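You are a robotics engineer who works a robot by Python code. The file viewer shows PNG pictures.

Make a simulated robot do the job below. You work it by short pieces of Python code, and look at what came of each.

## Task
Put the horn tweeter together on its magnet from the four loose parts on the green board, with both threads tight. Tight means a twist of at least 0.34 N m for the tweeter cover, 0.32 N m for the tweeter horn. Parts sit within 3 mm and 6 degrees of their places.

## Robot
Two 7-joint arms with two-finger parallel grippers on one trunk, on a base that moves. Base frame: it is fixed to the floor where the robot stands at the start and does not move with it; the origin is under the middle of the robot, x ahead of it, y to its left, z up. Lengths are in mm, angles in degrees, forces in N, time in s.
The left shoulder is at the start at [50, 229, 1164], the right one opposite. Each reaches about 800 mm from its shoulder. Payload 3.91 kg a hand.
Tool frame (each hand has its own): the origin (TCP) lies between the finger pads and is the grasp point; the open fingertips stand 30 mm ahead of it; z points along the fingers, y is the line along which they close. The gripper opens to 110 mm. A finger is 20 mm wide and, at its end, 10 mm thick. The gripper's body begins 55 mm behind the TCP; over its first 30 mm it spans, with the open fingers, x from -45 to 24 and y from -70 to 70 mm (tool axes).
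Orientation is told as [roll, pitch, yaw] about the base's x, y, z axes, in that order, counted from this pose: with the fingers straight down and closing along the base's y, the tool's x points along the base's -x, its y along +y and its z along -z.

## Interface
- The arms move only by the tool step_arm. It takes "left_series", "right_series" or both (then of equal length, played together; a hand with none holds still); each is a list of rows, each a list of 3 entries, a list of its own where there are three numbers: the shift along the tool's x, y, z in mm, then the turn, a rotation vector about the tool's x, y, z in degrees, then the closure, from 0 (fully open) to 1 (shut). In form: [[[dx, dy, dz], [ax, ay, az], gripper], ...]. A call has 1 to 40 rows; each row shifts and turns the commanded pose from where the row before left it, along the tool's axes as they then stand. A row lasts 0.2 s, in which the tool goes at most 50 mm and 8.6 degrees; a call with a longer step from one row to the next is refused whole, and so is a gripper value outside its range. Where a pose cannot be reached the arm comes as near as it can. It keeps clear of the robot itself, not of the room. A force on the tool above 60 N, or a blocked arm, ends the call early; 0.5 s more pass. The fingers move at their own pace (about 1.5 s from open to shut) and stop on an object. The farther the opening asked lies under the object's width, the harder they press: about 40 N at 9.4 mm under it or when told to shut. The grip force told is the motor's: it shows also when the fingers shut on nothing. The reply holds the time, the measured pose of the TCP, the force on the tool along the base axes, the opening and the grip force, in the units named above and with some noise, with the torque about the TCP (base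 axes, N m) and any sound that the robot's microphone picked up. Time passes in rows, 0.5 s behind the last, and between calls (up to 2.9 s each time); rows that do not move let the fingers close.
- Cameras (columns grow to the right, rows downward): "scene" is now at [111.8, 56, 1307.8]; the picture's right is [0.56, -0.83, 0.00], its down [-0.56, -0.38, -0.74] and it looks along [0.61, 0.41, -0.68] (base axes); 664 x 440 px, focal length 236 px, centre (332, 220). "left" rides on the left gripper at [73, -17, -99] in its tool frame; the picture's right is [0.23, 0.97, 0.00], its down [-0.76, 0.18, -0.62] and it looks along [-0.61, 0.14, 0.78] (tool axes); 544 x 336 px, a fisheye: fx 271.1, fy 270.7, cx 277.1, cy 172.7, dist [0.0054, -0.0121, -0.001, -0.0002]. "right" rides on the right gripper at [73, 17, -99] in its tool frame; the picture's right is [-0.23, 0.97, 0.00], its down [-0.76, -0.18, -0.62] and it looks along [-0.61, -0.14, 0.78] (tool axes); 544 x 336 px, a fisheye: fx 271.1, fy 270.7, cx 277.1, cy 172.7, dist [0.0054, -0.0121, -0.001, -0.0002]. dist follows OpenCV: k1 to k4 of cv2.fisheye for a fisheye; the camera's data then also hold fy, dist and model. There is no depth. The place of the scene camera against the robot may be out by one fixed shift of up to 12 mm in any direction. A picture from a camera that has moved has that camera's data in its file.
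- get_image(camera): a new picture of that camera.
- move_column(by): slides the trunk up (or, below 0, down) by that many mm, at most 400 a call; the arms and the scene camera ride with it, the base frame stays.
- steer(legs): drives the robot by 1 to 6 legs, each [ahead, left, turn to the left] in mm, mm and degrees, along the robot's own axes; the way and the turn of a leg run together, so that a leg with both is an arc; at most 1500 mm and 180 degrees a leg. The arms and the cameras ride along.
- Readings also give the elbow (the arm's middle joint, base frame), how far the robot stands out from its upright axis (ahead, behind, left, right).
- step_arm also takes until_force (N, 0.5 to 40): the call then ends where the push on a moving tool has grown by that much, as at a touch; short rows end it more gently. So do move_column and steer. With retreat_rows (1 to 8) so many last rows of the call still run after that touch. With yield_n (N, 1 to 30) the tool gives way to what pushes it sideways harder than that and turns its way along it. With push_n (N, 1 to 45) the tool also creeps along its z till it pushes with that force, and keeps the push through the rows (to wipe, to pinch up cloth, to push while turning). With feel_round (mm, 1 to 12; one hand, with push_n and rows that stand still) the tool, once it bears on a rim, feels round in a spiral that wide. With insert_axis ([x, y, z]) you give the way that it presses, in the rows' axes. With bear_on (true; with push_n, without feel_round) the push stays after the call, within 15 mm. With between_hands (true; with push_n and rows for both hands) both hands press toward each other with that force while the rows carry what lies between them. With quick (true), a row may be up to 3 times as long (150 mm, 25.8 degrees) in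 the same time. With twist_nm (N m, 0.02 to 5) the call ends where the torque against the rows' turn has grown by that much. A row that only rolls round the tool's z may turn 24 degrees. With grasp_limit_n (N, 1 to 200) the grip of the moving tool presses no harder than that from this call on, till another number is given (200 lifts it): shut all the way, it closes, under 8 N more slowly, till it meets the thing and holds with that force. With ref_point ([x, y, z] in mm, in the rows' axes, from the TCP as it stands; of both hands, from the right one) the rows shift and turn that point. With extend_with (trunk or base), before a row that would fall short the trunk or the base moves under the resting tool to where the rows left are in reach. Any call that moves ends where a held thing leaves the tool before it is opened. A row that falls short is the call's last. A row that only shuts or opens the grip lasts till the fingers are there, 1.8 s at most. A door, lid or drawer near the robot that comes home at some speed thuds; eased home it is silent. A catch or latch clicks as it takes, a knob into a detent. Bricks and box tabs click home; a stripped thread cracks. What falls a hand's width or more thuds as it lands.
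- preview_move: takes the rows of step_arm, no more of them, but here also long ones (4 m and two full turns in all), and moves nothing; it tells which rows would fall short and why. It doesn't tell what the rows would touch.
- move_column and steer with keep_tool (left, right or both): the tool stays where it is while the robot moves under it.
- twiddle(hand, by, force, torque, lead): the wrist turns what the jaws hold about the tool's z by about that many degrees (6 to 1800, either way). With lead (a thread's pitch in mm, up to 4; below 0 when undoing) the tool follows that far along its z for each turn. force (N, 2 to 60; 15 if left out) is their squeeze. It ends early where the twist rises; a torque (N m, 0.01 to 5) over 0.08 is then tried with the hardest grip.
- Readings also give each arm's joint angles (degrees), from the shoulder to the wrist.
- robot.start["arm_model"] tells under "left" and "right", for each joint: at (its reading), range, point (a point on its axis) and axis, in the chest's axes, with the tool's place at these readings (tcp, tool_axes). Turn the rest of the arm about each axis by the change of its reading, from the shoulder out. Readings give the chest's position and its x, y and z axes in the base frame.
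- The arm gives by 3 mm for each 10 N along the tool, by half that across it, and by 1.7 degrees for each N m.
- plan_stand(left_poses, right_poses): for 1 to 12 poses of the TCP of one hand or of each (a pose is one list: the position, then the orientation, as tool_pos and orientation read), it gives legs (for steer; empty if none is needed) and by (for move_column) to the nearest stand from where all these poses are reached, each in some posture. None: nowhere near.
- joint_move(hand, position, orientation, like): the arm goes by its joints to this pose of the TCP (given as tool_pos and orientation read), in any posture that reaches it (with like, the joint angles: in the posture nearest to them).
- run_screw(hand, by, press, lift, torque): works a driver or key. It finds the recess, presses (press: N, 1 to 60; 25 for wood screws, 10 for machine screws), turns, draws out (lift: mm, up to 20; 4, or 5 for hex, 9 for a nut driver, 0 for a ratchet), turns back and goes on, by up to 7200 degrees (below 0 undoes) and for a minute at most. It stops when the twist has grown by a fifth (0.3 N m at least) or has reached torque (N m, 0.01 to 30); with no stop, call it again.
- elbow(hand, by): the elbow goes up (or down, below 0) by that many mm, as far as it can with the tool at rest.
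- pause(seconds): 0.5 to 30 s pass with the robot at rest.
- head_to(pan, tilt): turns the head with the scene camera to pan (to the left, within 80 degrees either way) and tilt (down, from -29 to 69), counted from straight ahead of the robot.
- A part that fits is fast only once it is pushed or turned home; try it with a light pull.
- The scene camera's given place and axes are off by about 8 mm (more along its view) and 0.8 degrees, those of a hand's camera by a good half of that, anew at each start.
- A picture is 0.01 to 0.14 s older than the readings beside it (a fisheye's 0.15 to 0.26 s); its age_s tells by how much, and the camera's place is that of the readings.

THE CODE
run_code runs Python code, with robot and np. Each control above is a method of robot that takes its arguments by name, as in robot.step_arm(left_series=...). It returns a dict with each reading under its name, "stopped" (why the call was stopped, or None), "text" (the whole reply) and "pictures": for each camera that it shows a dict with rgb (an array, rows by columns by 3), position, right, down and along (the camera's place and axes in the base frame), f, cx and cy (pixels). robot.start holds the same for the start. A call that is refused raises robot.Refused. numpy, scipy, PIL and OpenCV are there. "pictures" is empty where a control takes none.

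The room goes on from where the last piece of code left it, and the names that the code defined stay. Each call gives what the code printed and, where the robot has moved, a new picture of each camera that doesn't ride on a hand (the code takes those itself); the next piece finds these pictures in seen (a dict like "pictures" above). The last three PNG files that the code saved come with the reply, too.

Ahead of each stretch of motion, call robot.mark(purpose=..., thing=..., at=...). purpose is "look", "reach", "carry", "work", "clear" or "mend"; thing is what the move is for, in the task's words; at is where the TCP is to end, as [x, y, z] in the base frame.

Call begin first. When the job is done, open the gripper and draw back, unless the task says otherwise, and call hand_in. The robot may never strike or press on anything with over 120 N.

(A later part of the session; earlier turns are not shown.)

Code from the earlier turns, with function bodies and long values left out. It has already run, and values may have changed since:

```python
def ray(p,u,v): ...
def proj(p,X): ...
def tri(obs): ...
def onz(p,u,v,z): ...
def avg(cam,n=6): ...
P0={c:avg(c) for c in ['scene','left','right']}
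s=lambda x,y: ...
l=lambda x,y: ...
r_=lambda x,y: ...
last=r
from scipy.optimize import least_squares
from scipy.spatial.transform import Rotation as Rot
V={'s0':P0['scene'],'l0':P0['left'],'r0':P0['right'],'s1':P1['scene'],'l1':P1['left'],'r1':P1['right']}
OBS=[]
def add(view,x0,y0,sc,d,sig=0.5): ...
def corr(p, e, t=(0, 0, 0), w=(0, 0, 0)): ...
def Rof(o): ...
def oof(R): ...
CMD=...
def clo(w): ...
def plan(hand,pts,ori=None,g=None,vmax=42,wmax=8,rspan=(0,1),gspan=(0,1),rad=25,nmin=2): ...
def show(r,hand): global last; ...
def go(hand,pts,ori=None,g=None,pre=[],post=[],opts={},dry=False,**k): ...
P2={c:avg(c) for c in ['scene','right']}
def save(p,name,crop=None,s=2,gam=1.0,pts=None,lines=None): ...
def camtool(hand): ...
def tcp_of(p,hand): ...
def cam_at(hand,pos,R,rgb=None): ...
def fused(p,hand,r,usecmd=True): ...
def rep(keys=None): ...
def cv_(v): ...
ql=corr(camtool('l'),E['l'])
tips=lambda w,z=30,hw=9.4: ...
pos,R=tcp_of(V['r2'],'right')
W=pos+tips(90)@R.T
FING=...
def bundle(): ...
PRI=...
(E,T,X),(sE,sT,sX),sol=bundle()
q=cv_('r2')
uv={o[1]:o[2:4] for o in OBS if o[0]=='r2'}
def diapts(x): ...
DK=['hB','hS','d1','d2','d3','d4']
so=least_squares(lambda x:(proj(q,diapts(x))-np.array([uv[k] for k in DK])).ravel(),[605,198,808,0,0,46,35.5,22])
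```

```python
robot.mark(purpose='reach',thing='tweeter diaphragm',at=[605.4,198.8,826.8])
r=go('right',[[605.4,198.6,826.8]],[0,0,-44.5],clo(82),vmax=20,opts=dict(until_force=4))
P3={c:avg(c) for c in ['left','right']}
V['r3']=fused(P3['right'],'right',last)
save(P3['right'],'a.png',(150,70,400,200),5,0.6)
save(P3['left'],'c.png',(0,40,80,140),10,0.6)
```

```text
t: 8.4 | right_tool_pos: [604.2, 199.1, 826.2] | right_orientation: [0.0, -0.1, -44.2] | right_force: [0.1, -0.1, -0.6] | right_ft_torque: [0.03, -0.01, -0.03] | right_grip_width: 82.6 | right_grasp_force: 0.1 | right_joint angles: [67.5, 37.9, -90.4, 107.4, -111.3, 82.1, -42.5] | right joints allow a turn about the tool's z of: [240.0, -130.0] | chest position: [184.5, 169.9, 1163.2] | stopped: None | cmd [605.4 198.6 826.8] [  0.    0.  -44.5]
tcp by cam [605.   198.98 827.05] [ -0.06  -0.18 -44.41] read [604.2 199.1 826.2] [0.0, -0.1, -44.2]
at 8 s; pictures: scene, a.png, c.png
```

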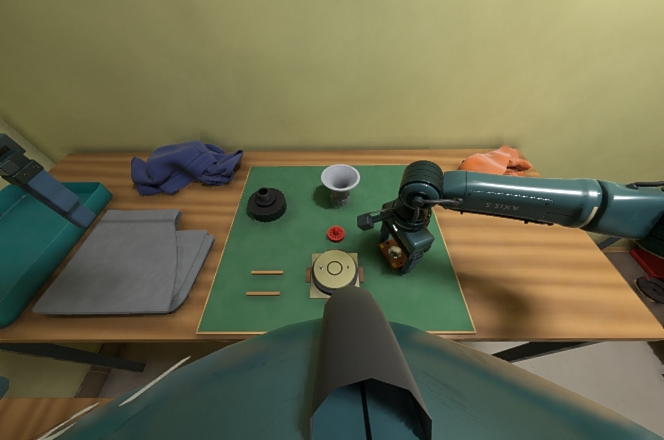

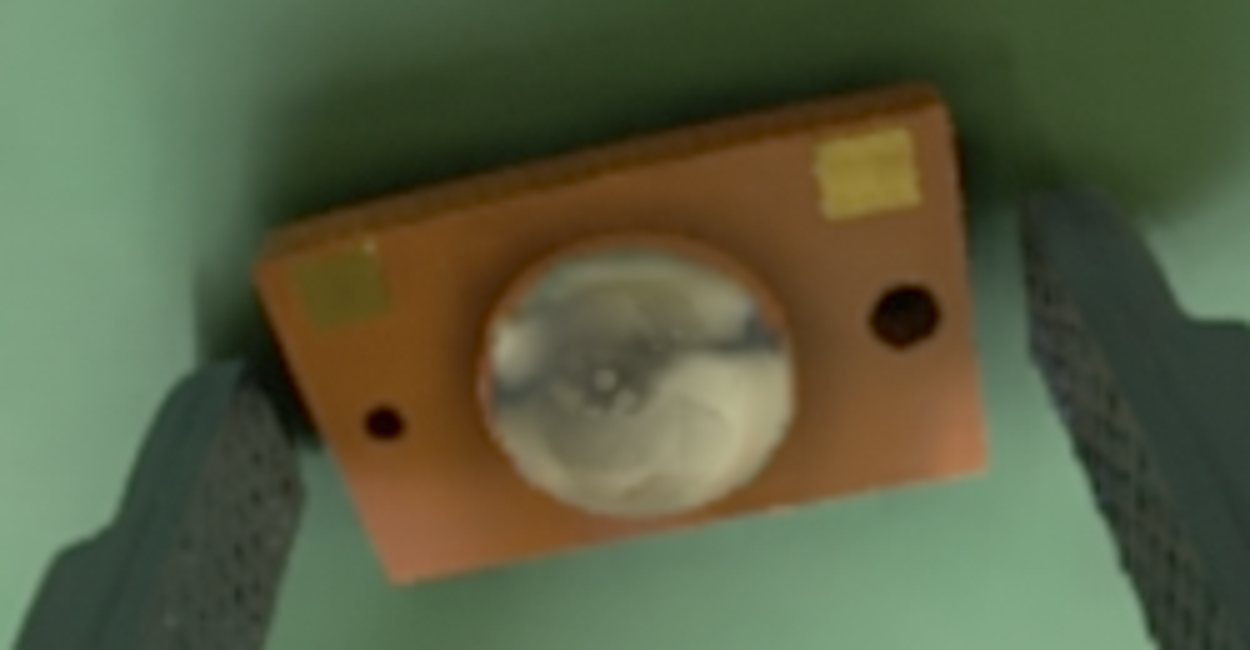

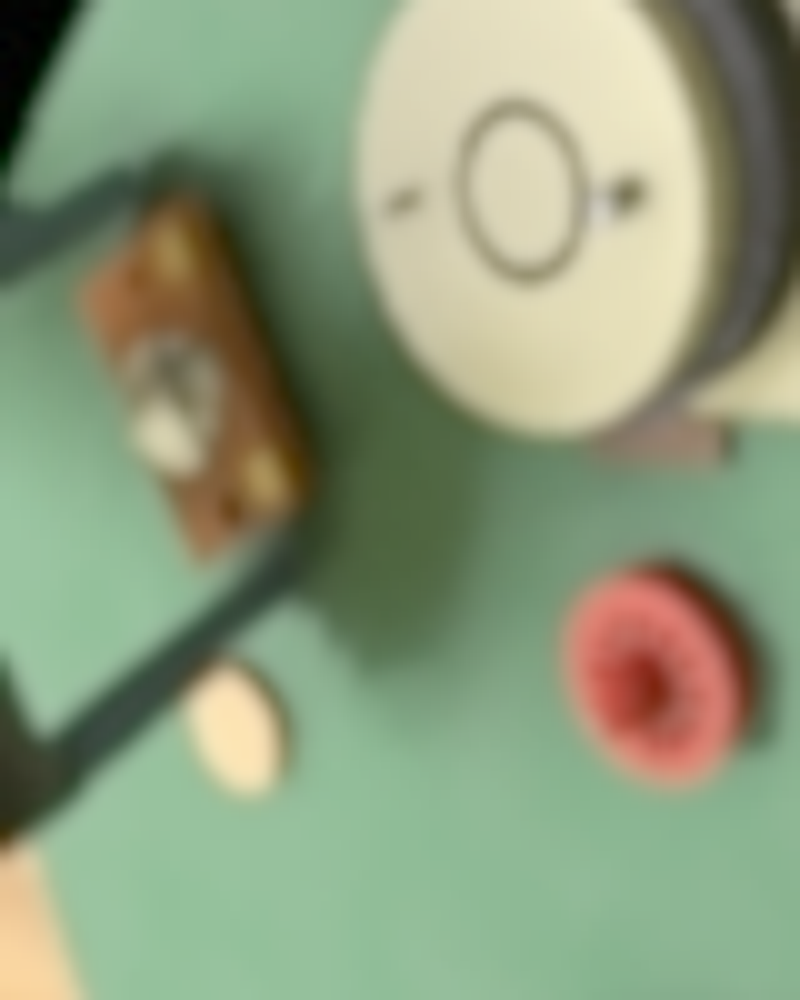

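```python
add('r3',150,70,5,dict(hS=(384,423),hB=(905,316),d3=(252,268),d4=(396,586),d2=(988,468),d1=(948,105)),0.3)
(E,T,X),(sE,sT,sX),sol=bundle();rep(DK+['magc','plug'])
print('holes',np.linalg.norm(X['hB']-X['hS']))
qt=corr(camtool('r'),E['r'])
uv={o[1]:o[2:4] for o in OBS if o[0]=='r3'}
so=least_squares(lambda x:(proj(qt,diapts(x))-np.array([uv[k] for k in DK])).ravel(),[0,0,17,180,0,90,35.5,22]);print(so.x,so.fun)
dp=diapts(so.x)
save(P3['right'],'a.png',(150,70,400,200),5,0.6,lines=[proj(qt,np.linspace(dp[2],dp[4],10)+[0,0,t]) for t in(0,6)])
```

```text
28.18011854900294 322 fing [-0.05  0.25 -0.43 -0.58 -0.01  0.21  0.46 -0.13 -0.05 -0.44 -0.13  0.02  0.39  0.6   0.12 -0.58 -0.11  0.39 -0.27 -0.11  0.19  0.22]
s [-6.71 -3.82  8.73 -0.32 -0.56 -0.01] [3.07 2.93 2.27 0.24 0.27 0.15]
l [ 1.18  1.59  2.31 -0.2   0.12  0.31] [0.4  1.64 1.92 0.16 0.13 0.11]
r [-0.26  0.4  -0.58  0.18 -0.02  0.31] [0.46 1.64 1.95 0.19 0.16 0.1 ]
f [ 9.28  0.23 22.91] [0.16 0.56 2.63]
s0 [ 0.06  0.04  0.02  0.01 -0.01 -0.  ]
l0 [ 0.13  0.11 -0.24  0.01  0.01  0.02]
r0 [-0.48 -0.22 -0.06 -0.02  0.02  0.02]
s1 [-0.04  0.03 -0.03 -0.01  0.01  0.01]
l1 [-0.    0.13  0.14  0.   -0.01 -0.02]
r1 [ 0.15 -0.19 -0.26 -0.01 -0.   -0.01]
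r2 [ 0.11 -0.2  -0.27 -0.    0.    0.02]
r3 [-0.01  0.31  1.8  -0.   -0.02 -0.02]
hB [625.14 218.7  807.85] [1.   0.84 2.87]
hS [585.59 178.46 808.63] [0.75 0.95 2.69]
d1 [615.1  239.25 805.57] [0.95 0.75 2.89]
d2 [646.34 208.3  807.13] [1.18 0.93 2.91]
d3 [565.01 188.43 807.93] [0.72 0.94 2.7 ]
d4 [596.85 157.91 808.74] [0.79 1.08 2.71]
magc [507.79 307.62 829.04] [0.9  0.69 2.61]
plug [606.07 344.34 806.46] [1.18 0.78 2.83]
holes 56.42034358203944
[ -0.04   0.25  19.11 180.71  -0.95  89.92  34.91  22.06] [ 0.25 -0.28  0.42  0.38 -0.25  0.31  0.04 -0.   -0.28 -0.32 -0.17 -0.09]
at 8 s; pictures: a.png
```

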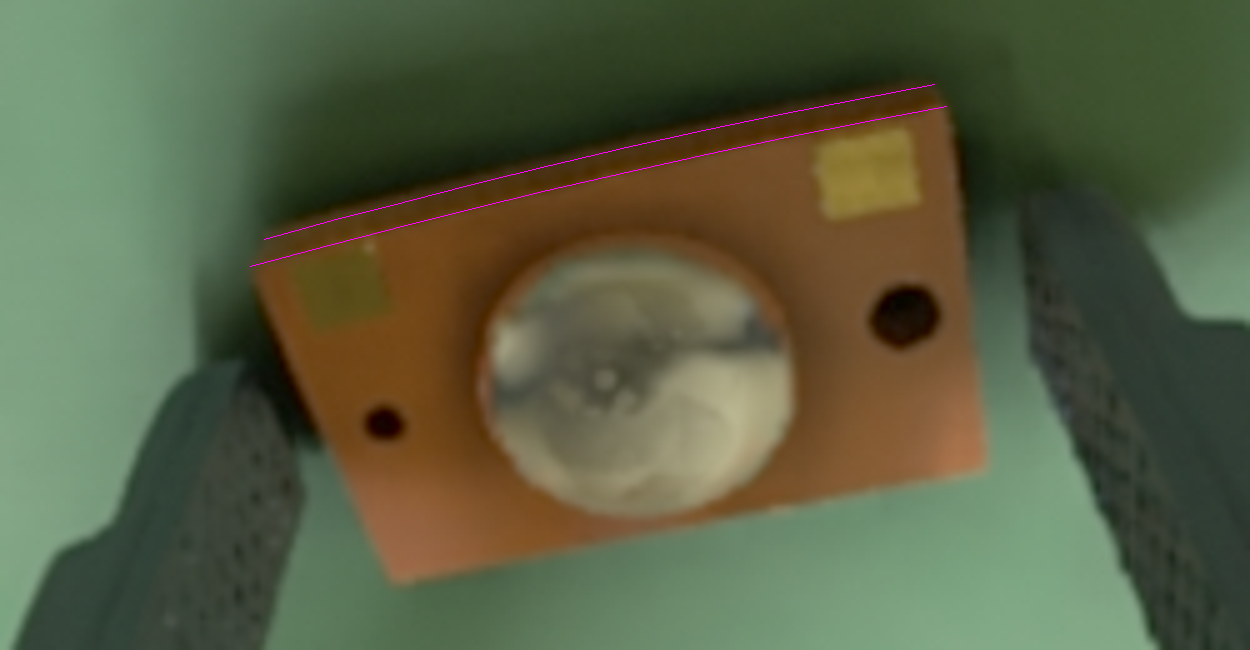

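```python
from scipy.ndimage import map_coordinates,gaussian_filter1d
def edges(rgb,uv,rng=3,thr=2.0,chan=None,sign=0):
    uv=np.asarray(uv);t=np.gradient(uv,axis=0);t/=np.linalg.norm(t,axis=1)[:,None];n=np.stack([t[:,1],-t[:,0]],1)
    ss=np.arange(-rng-2,rng+2.01,0.1);pts=uv[:,None,:]+ss[None,:,None]*n[:,None,:]
    img=np.asarray(rgb,float)
    ch=[img[...,k] for k in range(3)] if chan is None else [img@np.array(chan,float)]
    G=np.array([gaussian_filter1d(map_coordinates(c,[pts[...,1]-0.5,pts[...,0]-0.5],order=3,mode='nearest'),6,axis=1,order=1)*10 for c in ch])
    g=np.sqrt((G**2).sum(0)) if sign==0 else sign*G.sum(0)
    g=g[:,20:-20];s2=ss[20:-20];i=g.argmax(1)
    ok=(i>0)&(i<len(s2)-1)&(g.max(1)>thr)&(uv[:,0]>3)&(uv[:,1]>3)&(uv[:,0]<img.shape[1]-3)&(uv[:,1]<img.shape[0]-3)
    return uv+s2[i][:,None]*n,n,ok
def fit(q,rgb,model,x0,rngs=(3,2,1.5),prior=None,opts=None,**kw):
    x=np.array(x0,float)
    for rng in rngs:
        ED=[edges(rgb,proj(q,c),**{'rng':rng,**kw,**(opts[i] if opts else {})}) for i,c in enumerate(model(x))]
        def res(x):
            o=[((proj(q,c)-e)*n).sum(1)[ok] for c,(e,n,ok) in zip(model(x),ED)]
            if prior: o.append(np.atleast_1d(prior(x)))
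            return np.concatenate(o)
        so=least_squares(res,x,loss='cauchy',f_scale=0.3);x=so.x
    return x,np.concatenate([e[ok] for e,n,ok in ED]),float(np.median(np.abs(so.fun)))
def circ(c,r,a0=0,a1=360,n=60,R=None):
    a=np.radians(np.linspace(a0,a1,n));P=np.stack([r*np.cos(a),r*np.sin(a),0*a],1)
    return np.array(c,float)+(P if R is None else P@R.T)
def diamodel(x):
    Lh,Wh,rb,rs=x[6:10];R=Rot.from_euler('xyz',x[3:6],degrees=True).as_matrix()
    cs=[circ([28,0,0],rb,n=40),circ([-28,0,0],rs,n=40),np.linspace([Lh,-19,0],[Lh,19,0],30),np.linspace([-Lh,-19,0],[-Lh,19,0],30),np.linspace([-32,-Wh,0],[32,-Wh,0],40),np.linspace([-18,Wh,0],[18,Wh,0],20)]
    return [x[:3]+c@R.T for c in cs]
for v in['r1','r2','r3']:
    q=corr(V[v],E['r'])
    for wgt in (0.01,100):
        x,e,m=fit(q,V[v]['rgb'],diamodel,[605.4,198.8,808.5,0,0,45.5,35,22,3.5,2],rngs=(2,1.5),prior=lambda x:x[3:5]*wgt);print(v,x,m)
save(V['r3'],'a.png',(190,75,360,195),7,0.6,pts=e,lines=[proj(q,c) for c in diamodel(x)])
```

```text
r1 [604.85 199.4  810.07   0.71  -0.17  46.04  35.21  22.34   3.27   2.11] 0.014231578471677747
r1 [604.89 199.37 809.94   0.    -0.    45.97  35.22  22.21   3.27   2.1 ] 0.010387117401118785
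r2 [605.16 199.05 809.56   1.41   0.26  45.77  35.07  22.18   3.67   2.22] 0.1016638869720311
r2 [605.07 199.1  809.67   0.     0.    45.88  35.06  21.9    3.64   2.22] 0.10272190784730414
r3 [604.98 198.88 807.55   1.27   0.76  45.64  35.07  22.17   3.83   2.25] 0.12080943887510096
r3 [604.8  198.93 807.75   0.     0.    46.03  35.08  21.84   3.79   2.25] 0.14895075656558576
at 8 s; pictures: a.png
```

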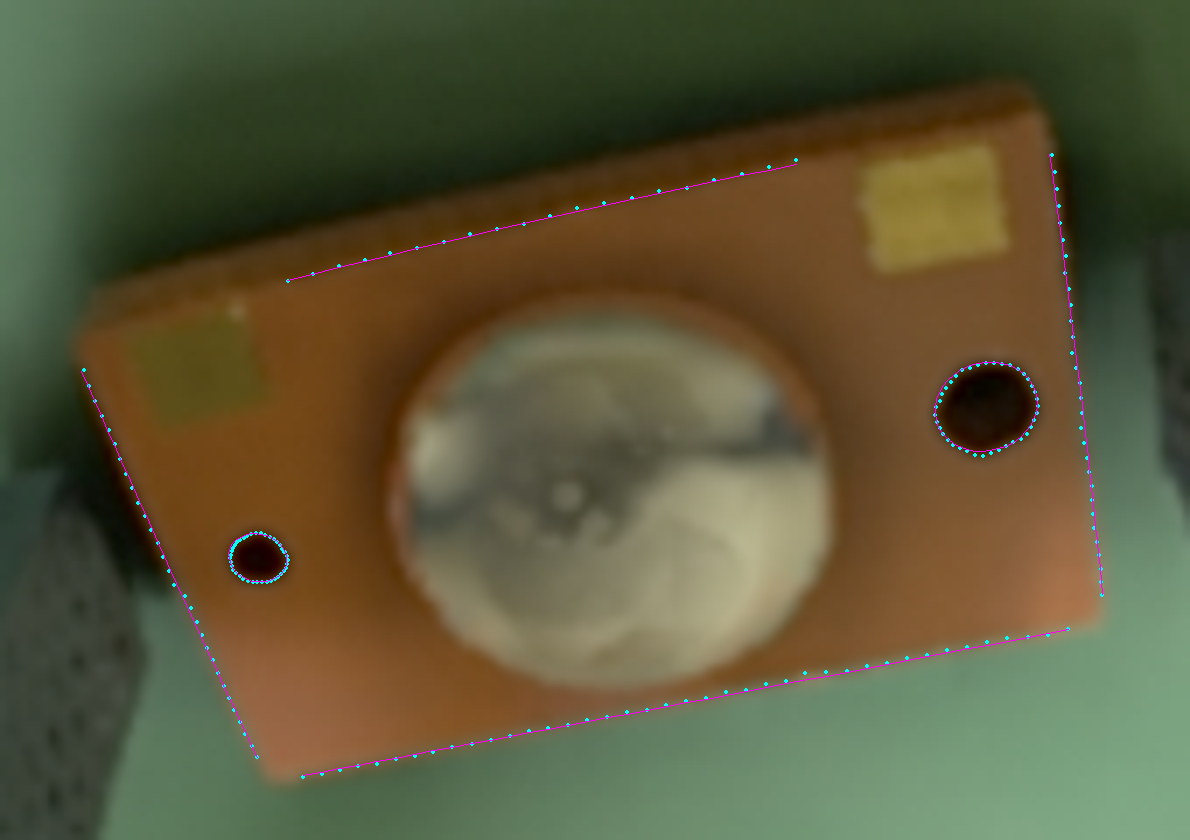

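```python
for i in range(3):
    p=avg('right',1);q=corr(V['r3'],E['r'])
    x,e,m=fit(q,p['rgb'],diamodel,[605.4,198.8,808.5,0,0,45.5,35,22,3.5,2],rngs=(2,1.5),prior=lambda x:x[3:5]*100);print(p['age_s'],p['position'],x,m,np.abs(p['rgb']-V['r3']['rgb']).mean())
```

```text
0.184 [564.6 262.5 925.8] [604.78 198.96 807.8    0.     0.    46.04  35.06  21.82   3.8    2.26] 0.16566451216574507 3.8612442372782447
0.184 [564.6 262.5 925.8] [604.8  198.93 807.77   0.     0.    46.06  35.07  21.82   3.78   2.26] 0.16057344392821926 1.057365828275755
0.184 [564.6 262.5 925.8] [604.78 198.97 807.81   0.     0.    46.04  35.06  21.82   3.79   2.26] 0.148846661464471 3.4430523945689386
at 8 s; pictures: none, as the robot has not moved
```

```python
Z=lambda g,n=1:[[[0,0,0],[0,0,0],float(g)] for i in range(n)]
robot.mark(purpose='reach',thing='tweeter diaphragm',at=[605.4,198.6,826.8])
r=robot.step_arm(right_series=Z(1),grasp_limit_n=22);CMD['right'][2]=1.0;show(r,'right')
P4={c:avg(c) for c in ['right']}
V4=fused(P4['right'],'right',last)
x,e,m=fit(qt,V4['rgb'],diamodel,[0,0,18,180,0,90,35,22,3.8,2.2],rngs=(3,2,1.5));print(x,m)
save(V4,'a.png',(150,70,400,200),5,0.6,pts=e)
```

```text
t: 9.5 | right_tool_pos: [604.1, 199.1, 826.3] | right_orientation: [0.1, -0.1, -44.2] | right_force: [0.9, 0.4, -0.3] | right_mean force: [-0.5, 0.02, -0.11] | right_ft_torque: [0.02, -0.01, 0.04] | right_grip_width: 69.1 | right_grasp_force: 19.8 | right_joint angles: [67.5, 37.9, -90.4, 107.4, -111.3, 82.1, -42.5] | right joints allow a turn about the tool's z of: [240.0, -130.0] | chest position: [184.5, 169.9, 1163.2] | stopped: None | cmd [605.4 198.6 826.8] [  0.    0.  -44.5]
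tcp by cam [604.85 199.02 827.14] [ -0.03  -0.18 -44.4 ] read [604.1 199.1 826.3] [0.1, -0.1, -44.2]
[ -0.05  -0.11  16.83 182.    -0.64  90.18  34.97  22.34   3.87   2.26] 0.18747806822665886
at 10 s; pictures: scene, a.png
```

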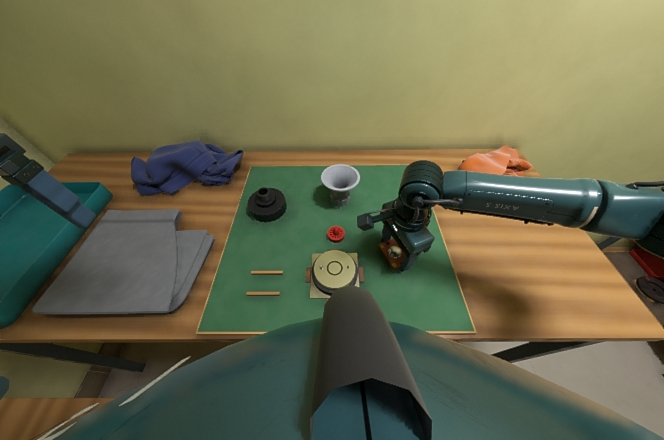

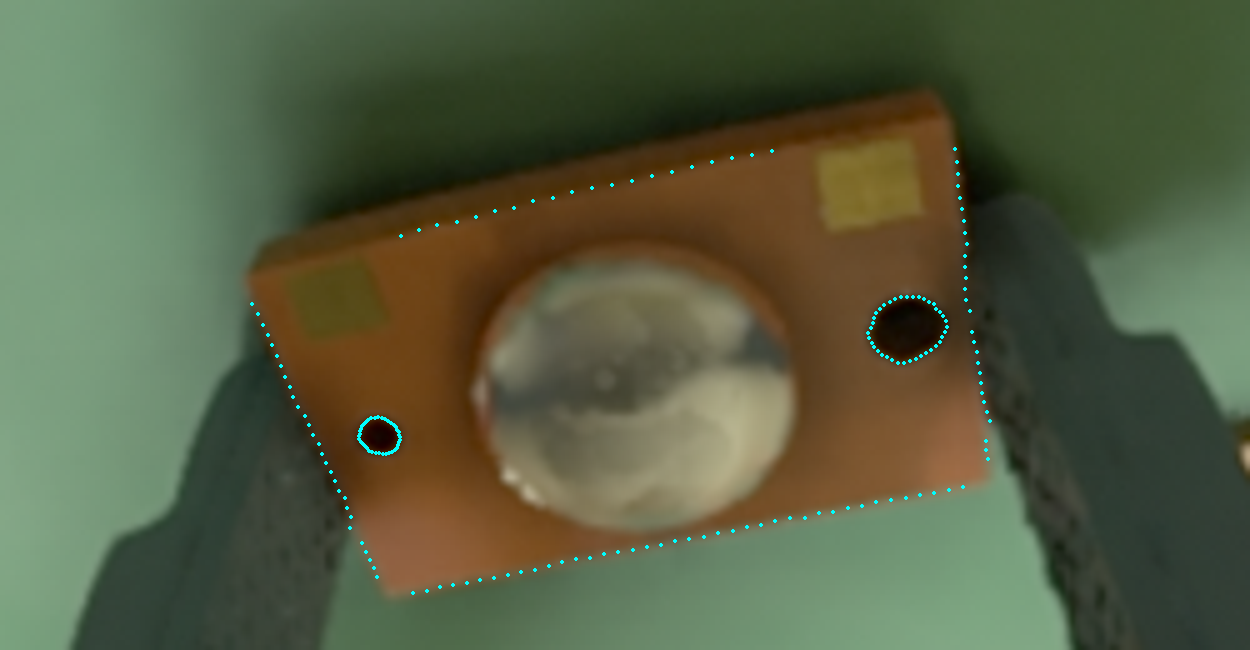

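```python
OBS[:]=[o for o in OBS if o[0]!='r3'];V.pop('r3')
robot.mark(purpose='carry',thing='tweeter diaphragm',at=[507.9,307.6,853.5])
r=go('right',[[605.4,198.6,885],[545,266,930],[507.9,307.6,930]],[0,0,22.7],rspan=(0.15,1),rad=35,post=Z(1,2))
P5={c:avg(c) for c in ['right','left']}
V['r5']=fused(P5['right'],'right',last)
save(V['r5'],'a.png',(150,0,400,200),5,0.7)
save(V['r5'],'b.png',None,2)
```

```text
t: 12.6 | right_tool_pos: [506.7, 308.2, 930.0] | right_orientation: [0.0, -0.2, 22.7] | right_force: [-0.8, -0.1, -0.1] | right_mean force: [-0.23, 0.38, -0.75] | right_ft_torque: [0.01, -0.01, -0.05] | right_grip_width: 69.1 | right_grasp_force: 19.5 | right_joint angles: [80.7, 15.7, -89.1, 109.3, -99.1, 91.5, -87.2] | right joints allow a turn about the tool's z of: [260.0, -80.0] | chest position: [184.5, 169.9, 1163.6] | stopped: None | cmd [507.9 307.6 930. ] [ 0.   0.  22.7]
tcp by cam [509.   307.82 931.04] [ 0.03 -0.19 22.67] read [506.7 308.2 930. ] [0.0, -0.2, 22.7]
at 13 s; pictures: scene, a.png, b.png
```

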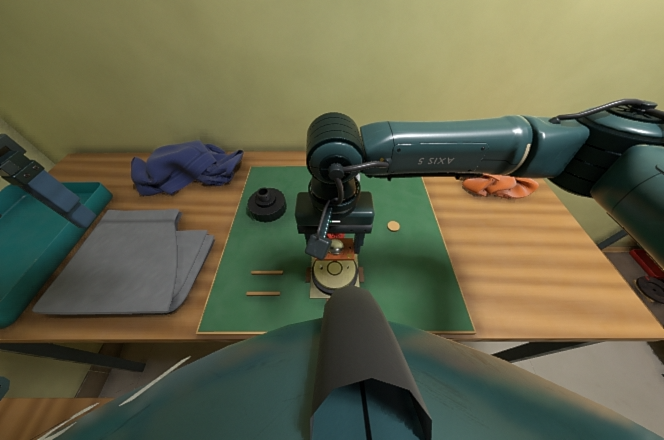

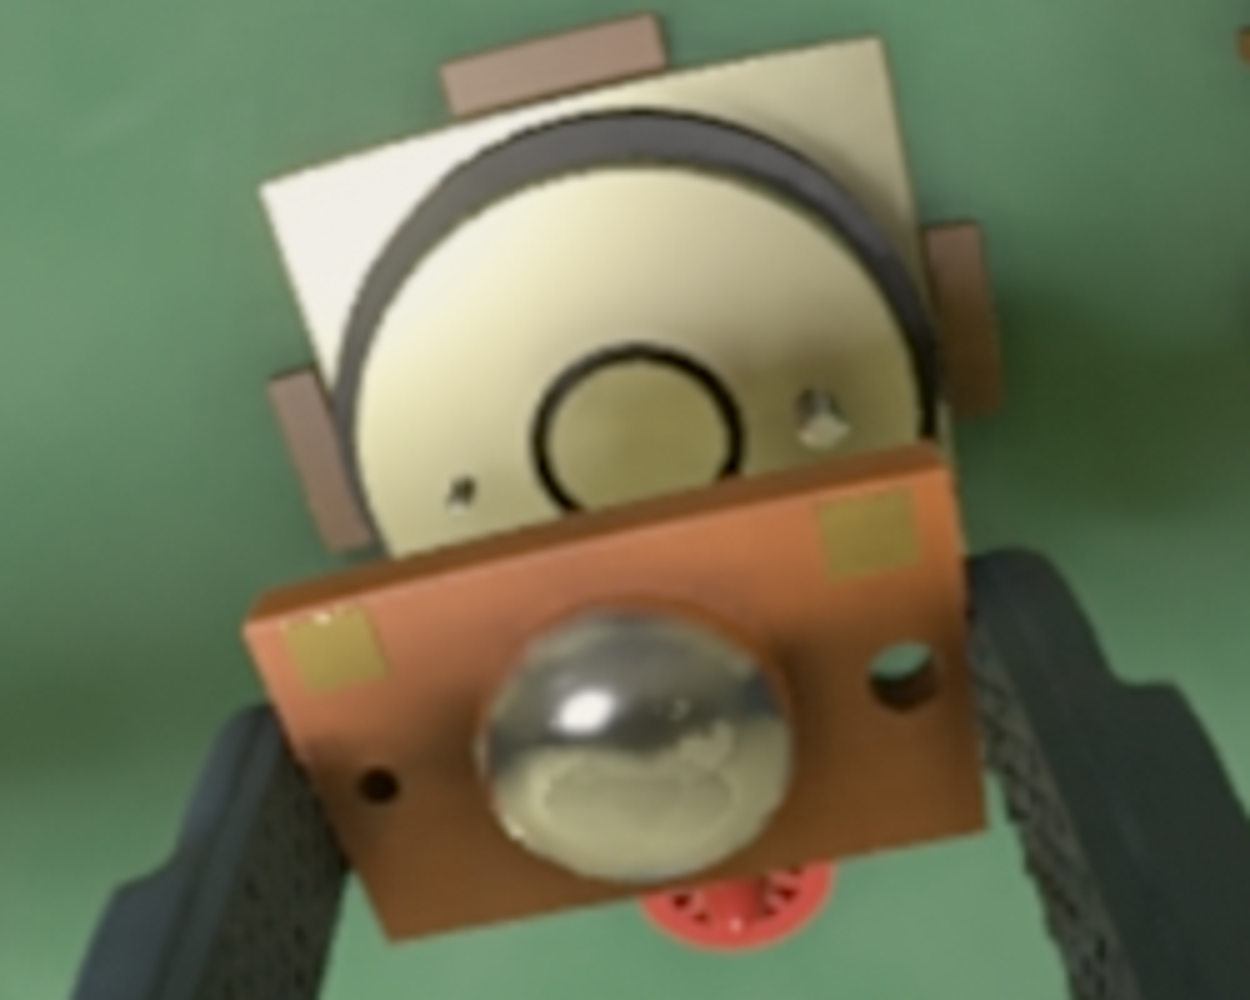

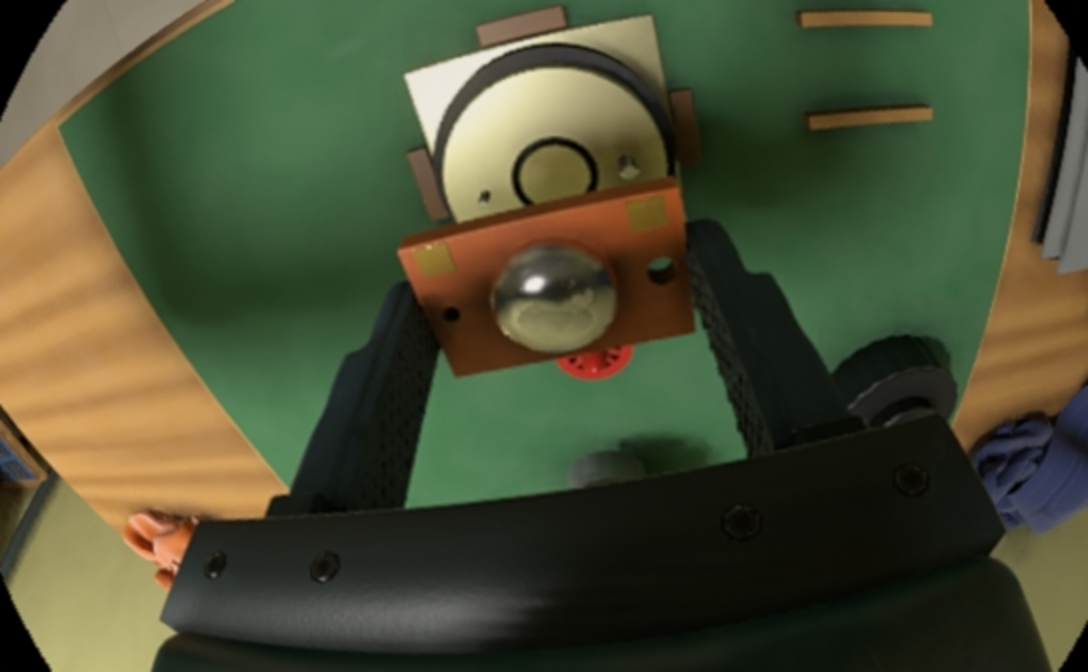

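```python
q=corr(V['r5'],E['r']);Y=22.7
def magmodel(x,a0=100,a1=265):
    c=x[:3];R=Rot.from_euler('z',x[6],degrees=True).as_matrix();h=x[7];zb=-x[8]
    return [circ(c,x[3],Y+a0,Y+a1,80),circ(c,x[4],Y+80,Y+285),circ(c,x[5],Y+80,Y+285),
      c+np.linspace([-h,-50,zb],[-h,-22,zb],20)@R.T,c+np.linspace([-h,50,zb],[-h,22,zb],20)@R.T,c+np.linspace([-50,h,zb],[-22,h,zb],20)@R.T,c+np.linspace([-50,-h,zb],[-22,-h,zb],20)@R.T]
xm,e,m=fit(q,V['r5']['rgb'],magmodel,[507.9,307.6,829.6,44,16.3,14,22.8,52.7,29.7],rngs=(2,1.5,1.2),prior=lambda x:[(x[2]-829.6)*100,(x[8]-29.7)*0.1]);print(xm,m)
save(V['r5'],'a.png',(190,0,360,130),7,0.7,pts=e,lines=[proj(q,c) for c in magmodel(xm)]+[proj(q,circ(xm[:3]+s_*28*np.array([-np.sin(np.radians(xm[6])),np.cos(np.radians(xm[6])),0]),rr)) for s_,rr in((1,3.5),(-1,1.9))])
OBS[:]=[o for o in OBS if o[0]!='r5']
u,v=proj(q,xm[:3])[0];OBS.append(('r5','magc',u,v,0.15))
add('r5',150,0,5,dict(cNR=(259,187),cNL=(881,36)),0.3)
add('r5',0,0,2,dict(a1=(932,20),a2=(803,19),b1=(932,114),b2=(811,122),bNR=(58,126)),0.7)
(E,T,X),(sE,sT,sX),sol=bundle();rep(['magc','plug','horn','cov','cNR','cNL'])
qt=corr(camtool('r'),E['r'])
xd,e,m=fit(qt,V['r5']['rgb'],diamodel,[0,0,17,180,0,90,35,22,3.8,2.2],rngs=(3,2,1.5));print(xd,m)
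save(V['r5'],'b.png',(230,65,330,110),12,0.9)
```

```text
[508.82 308.49 829.6   44.    16.81  13.74  22.62  52.64  29.88] 0.09565126522448776
26.926395574479535 326 fing [-0.07  0.26 -0.46 -0.54  0.09  0.22  0.46 -0.14 -0.04 -0.4  -0.13  0.06  0.33  0.63  0.12 -0.6  -0.09  0.37 -0.29 -0.14  0.13  0.19]
s [-6.65 -4.35  8.85 -0.28 -0.63 -0.01] [3.01 2.9  2.24 0.24 0.27 0.15]
l [ 1.27  1.01  2.13 -0.34  0.09  0.29] [0.4  1.59 1.9  0.16 0.13 0.1 ]
r [-0.7   0.03 -0.76  0.13  0.13  0.33] [0.44 1.6  1.92 0.2  0.15 0.1 ]
f [ 9.33  0.43 23.41] [0.16 0.55 2.57]
s0 [ 0.17  0.05  0.05  0.01 -0.02  0.  ]
l0 [ 0.2   0.49 -0.15  0.04  0.01  0.03]
r0 [-0.26 -0.04  0.17  0.    0.01  0.02]
s1 [-0.15  0.04 -0.04 -0.01  0.03  0.  ]
l1 [ 0.06  0.01  0.27 -0.01 -0.02 -0.03]
r1 [ 0.2  -0.17  0.01 -0.01 -0.01 -0.01]
r2 [ 0.05  0.11  0.21 -0.   -0.    0.01]
r5 [-0.3  -0.5  -0.72 -0.02  0.01  0.01]
magc [507.63 307.94 830.41] [0.92 0.56 2.54]
plug [605.47 344.81 808.33] [1.21 0.73 2.74]
horn [721.03 379.72 882.58] [3.5  1.68 4.09]
cov [616.79 547.51 864.59] [2.52 2.   3.58]
cNR [479.65 239.34 800.68] [0.9  0.69 2.49]
cNL [438.98 336.23 800.68] [0.88 0.62 2.49]
[  0.51  -0.1   16.59 182.22  -0.41  90.01  34.88  22.29   4.02   2.28] 0.12922839572384032
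at 13 s; pictures: a.png, b.png
```

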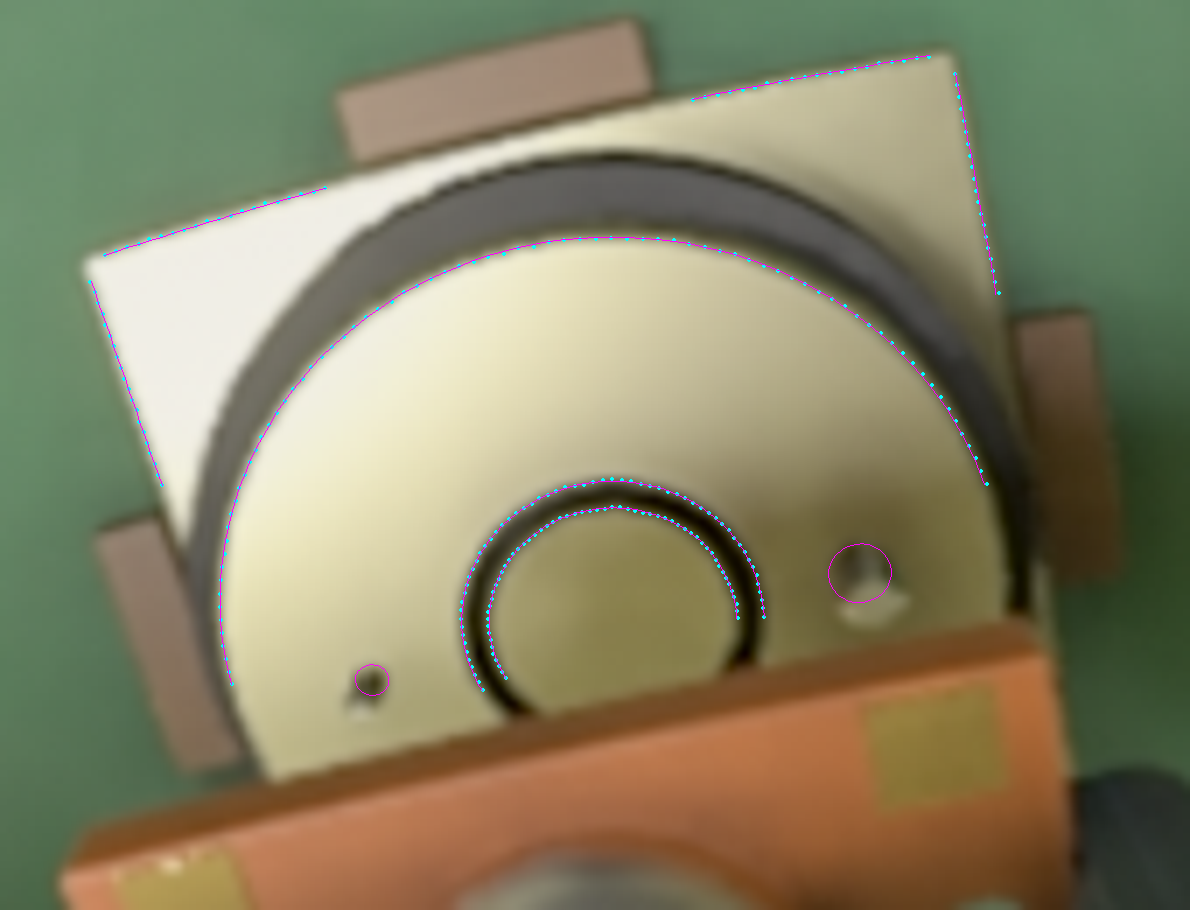

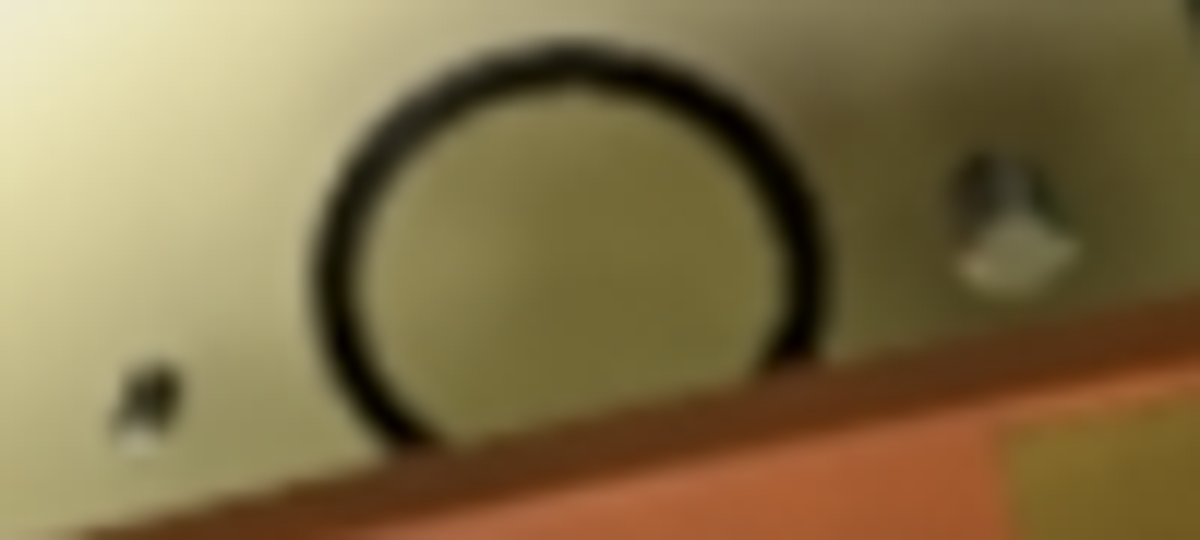

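```python
q=corr(V['r5'],E['r']);pos,R=tcp_of(V['r5'],'right')
for zz in (829.6,830.4,831.1):
    xm,e,m=fit(q,V['r5']['rgb'],magmodel,[508.3,308.2,zz,44,16.7,13.8,22.6,52.7,29.7],rngs=(2,1.5,1.2),prior=lambda x:[(x[2]-zz)*100,(x[8]-29.7)*0.1]);print(xm,m)
    if zz==830.4: XM=xm.copy()
dw=pos+R@(xd[:3]+[0,0,5]);print('dia',dw,'offset',XM[:2]-dw[:2])
off=XM[:2]-dw[:2]
tgt=np.r_[CMD['right'][0][:2]+off,869]
robot.mark(purpose='carry',thing='tweeter diaphragm',at=[float(tgt[0]),float(tgt[1]),854])
if np.linalg.norm(off)<3:
    r=go('right',[tgt],[0,0,22.6],vmax=25,post=Z(1,2))
    P6={c:avg(c) for c in ['right','left']}
    V6=fused(P6['right'],'right',last)
    save(V6,'a.png',(130,0,420,220),4.5,0.7)
    save(P6['left'],'c.png',(0,20,100,110),10,0.7)
```

```text
[508.54 308.59 829.6   43.99  16.8   13.73  22.63  52.6   29.96] 0.09564877519487265
[508.24 308.53 830.4   43.81  16.73  13.68  22.64  52.39  29.79] 0.09485166511183209
[507.99 308.48 831.1   43.68  16.69  13.64  22.64  52.22  29.76] 0.09300917656856486
dia [507.49 307.62 908.76] offset [0.74 0.91]
t: 13.9 | right_tool_pos: [509.2, 310.5, 869.4] | right_orientation: [0.0, -0.2, 22.6] | right_force: [0.4, 0.4, -0.1] | right_mean force: [0.65, 0.17, -0.43] | right_ft_torque: [-0.01, 0.01, -0.02] | right_grip_width: 69.1 | right_grasp_force: 19.3 | right_joint angles: [75.3, 15.3, -94.4, 106.1, -106.1, 86.1, -88.6] | right joints allow a turn about the tool's z of: [270.0, -80.0] | chest position: [184.5, 169.9, 1163.6] | stopped: None | cmd [508.64 308.51 869.  ] [ 0.   0.  22.6]
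tcp by cam [509.14 310.65 869.39] [-0.01 -0.07 22.64] read [509.2 310.5 869.4] [0.0, -0.2, 22.6]
at 14 s; pictures: scene, a.png, c.png
```

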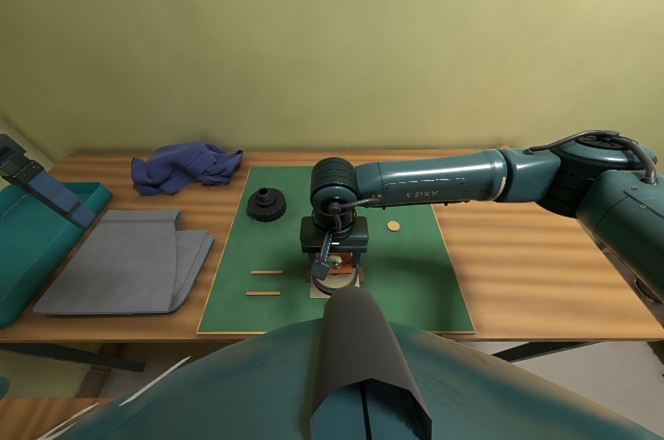

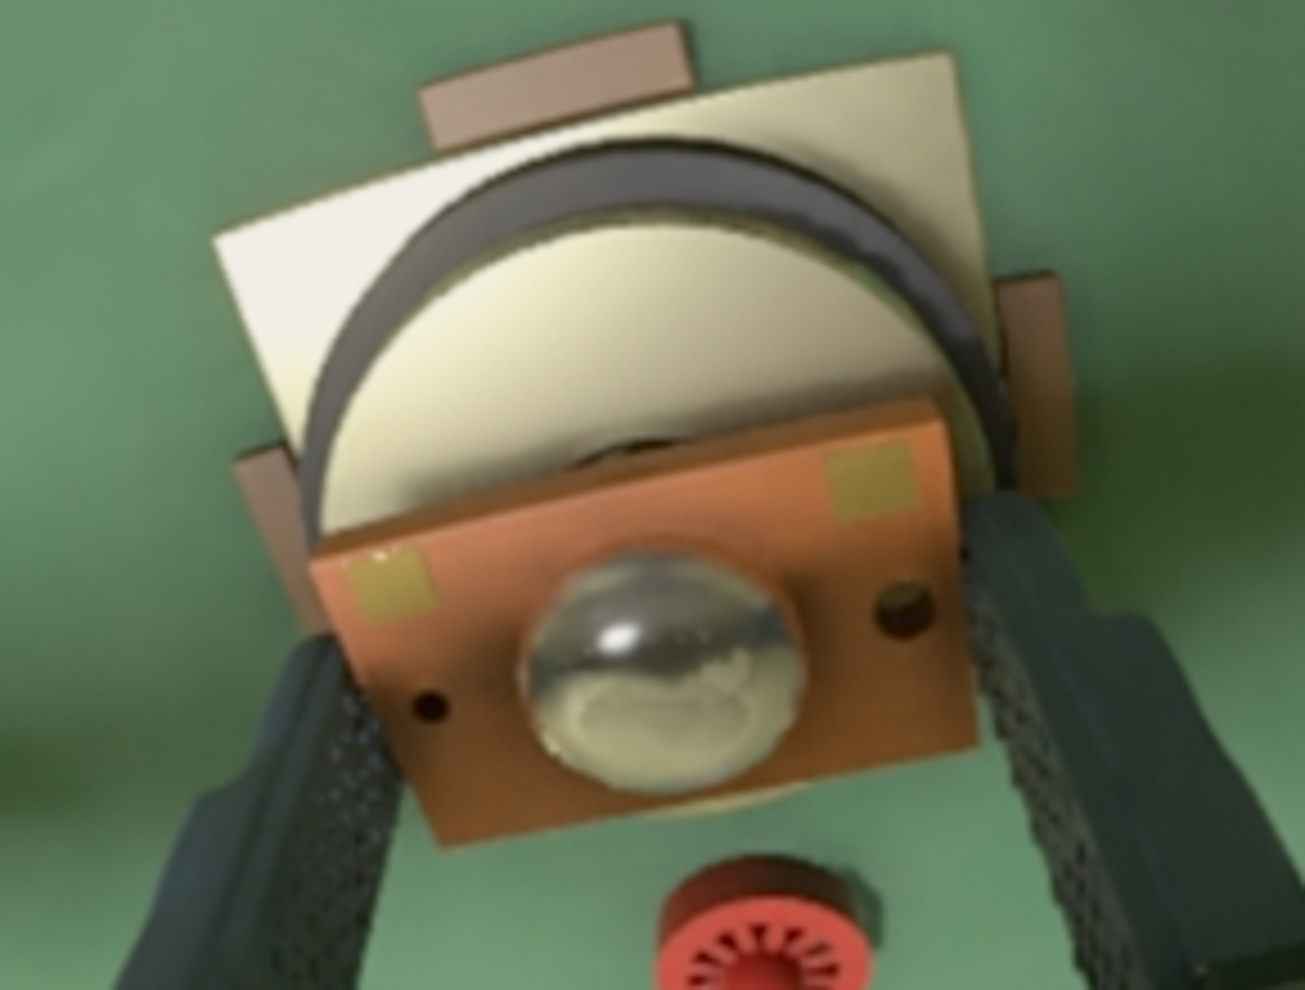

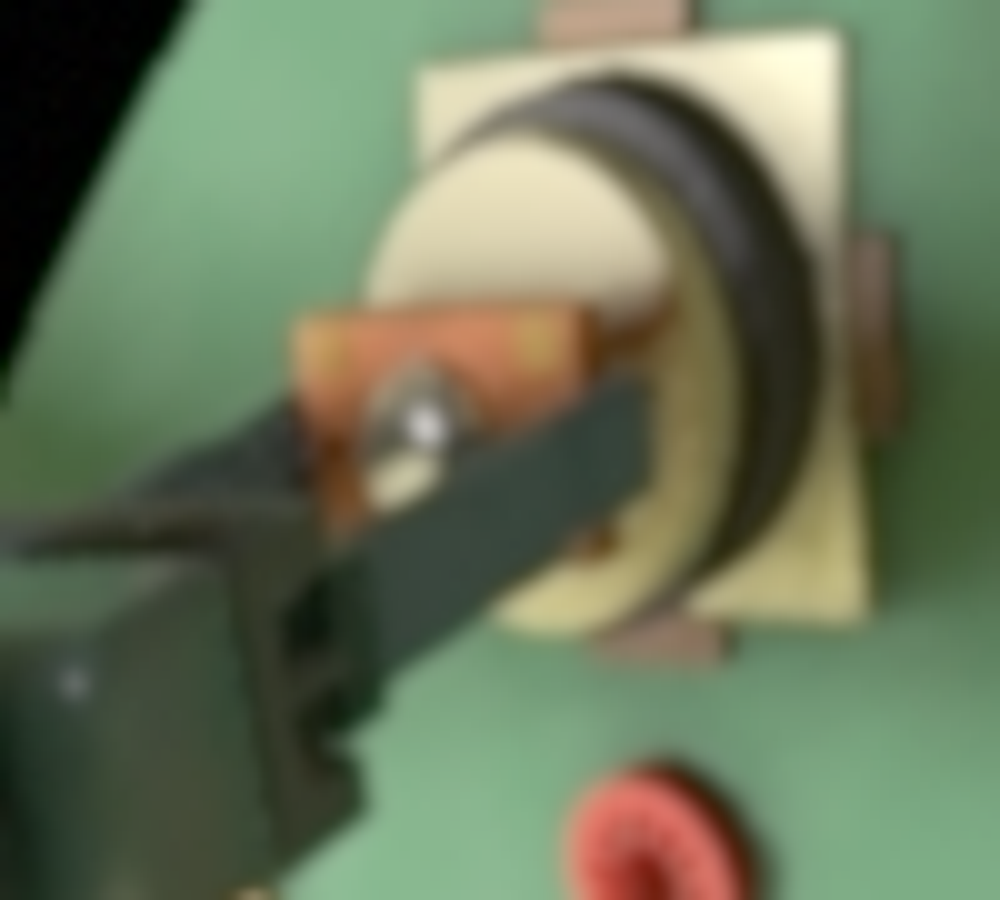

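```python
q=corr(V6,E['r']);pos,R=tcp_of(V6,'right')
def mag2(x):
    m_=magmodel(np.r_[x[:3],x[4],16.7,13.7,x[3],x[5],29.8],100,260)
    return [m_[0],circ(x[:3],x[4],Y-6,Y+10,12)]+m_[3:]
for w in (100,0.1):
    xm,e,m=fit(q,V6['rgb'],mag2,[508.3,308.5,830.4,22.6,43.8,52.4],rngs=(3,2,1.5),prior=lambda x:[(x[4]-43.8)*w,(x[5]-52.4)*100]);print(xm,m)
    for w2 in(0.01,100):
        xd,e2,m=fit(qt,V6['rgb'],diamodel,[0,0,17,180,0,90,35,22,3.8,2.2],rngs=(3,2,1.5),prior=lambda x:[(x[3]-180)*w2,x[4]*w2])
        dw=pos+R@(xd[:3]+[0,0,5]);print(xd,m,'dia',dw,'offset',xm[:2]-dw[:2])
save(V6,'a.png',(160,0,390,200),5,0.7,pts=np.r_[e,e2],lines=[proj(q,c) for c in mag2(xm)])
```

```text
[508.25 309.08 829.87  22.73  43.8   52.4 ] 0.10630760433790182
[  0.33  -0.22  16.89 182.02  -0.16  89.93  34.95  22.28   3.77   2.28] 0.11803937162595717 dia [508.83 309.57 847.37] offset [-0.58 -0.49]
[  0.36  -0.28  17.02 180.     0.    89.73  35.02  21.8    3.64   2.26] 0.19289226948679405 dia [508.82 309.5  847.25] offset [-0.57 -0.42]
[508.18 309.03 829.92  22.7   43.67  52.4 ] 0.10097676425668849
[  0.33  -0.22  16.89 182.02  -0.16  89.93  34.95  22.28   3.77   2.28] 0.11803937162595717 dia [508.83 309.57 847.37] offset [-0.64 -0.54]
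[  0.36  -0.28  17.02 180.     0.    89.73  35.02  21.8    3.64   2.26] 0.19289226948679405 dia [508.82 309.5  847.25] offset [-0.64 -0.47]
at 14 s; pictures: a.png
```

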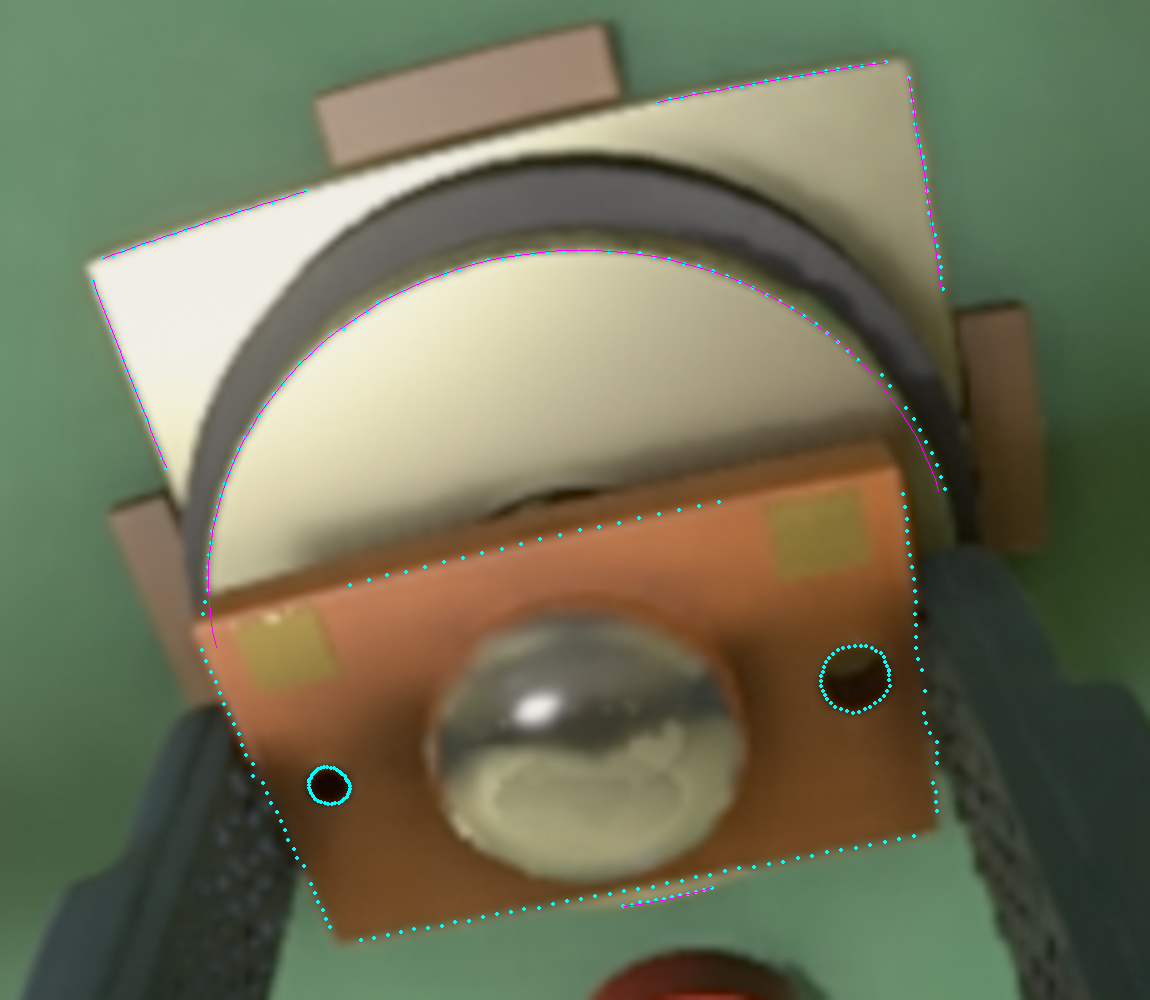

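```python
c=CMD['right'][0];t=c[:2]+[-0.58,-0.46]
robot.mark(purpose='carry',thing='tweeter diaphragm',at=[float(t[0]),float(t[1]),853.5])
r=go('right',[[*t,866.5],[*t,851.5]],[0,0,22.6],vmax=2.2,rad=1,opts=dict(until_force=3.5))
P7={c:avg(c) for c in ['right','left']}
V7=fused(P7['right'],'right',last)
save(V7,'a.png',(130,0,420,220),4.5,0.7)
```

```text
t: 16.4 | right_tool_pos: [507.4, 309.9, 856.0] | right_orientation: [0.0, -0.2, 22.6] | right_force: [0.1, -0.3, 0.2] | right_ft_torque: [0.04, 0.03, 0.02] | right_grip_width: 69.1 | right_grasp_force: 19.5 | right_joint angles: [74.1, 15.2, -95.6, 105.4, -107.5, 84.9, -88.8] | right joints allow a turn about the tool's z of: [280.0, -80.0] | chest position: [184.4, 169.9, 1163.5] | stopped in row 10 (right hand): the force on the tool changed by as much as was asked; the commanded pose now lies on the row's line, as far along as the tool got | stopped: stopped in row 10 (right hand): the force on the tool changed by as much as was asked; the commanded pose now lies on the row's line, as far along as the tool got | cmd [507.4 309.9 856. ] [ 0.   0.  22.6]
tcp by cam [509.29 309.28 856.44] [-0.05 -0.1  22.7 ] read [507.4 309.9 856. ] [0.0, -0.2, 22.6]
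at 16 s; pictures: scene, a.png
```

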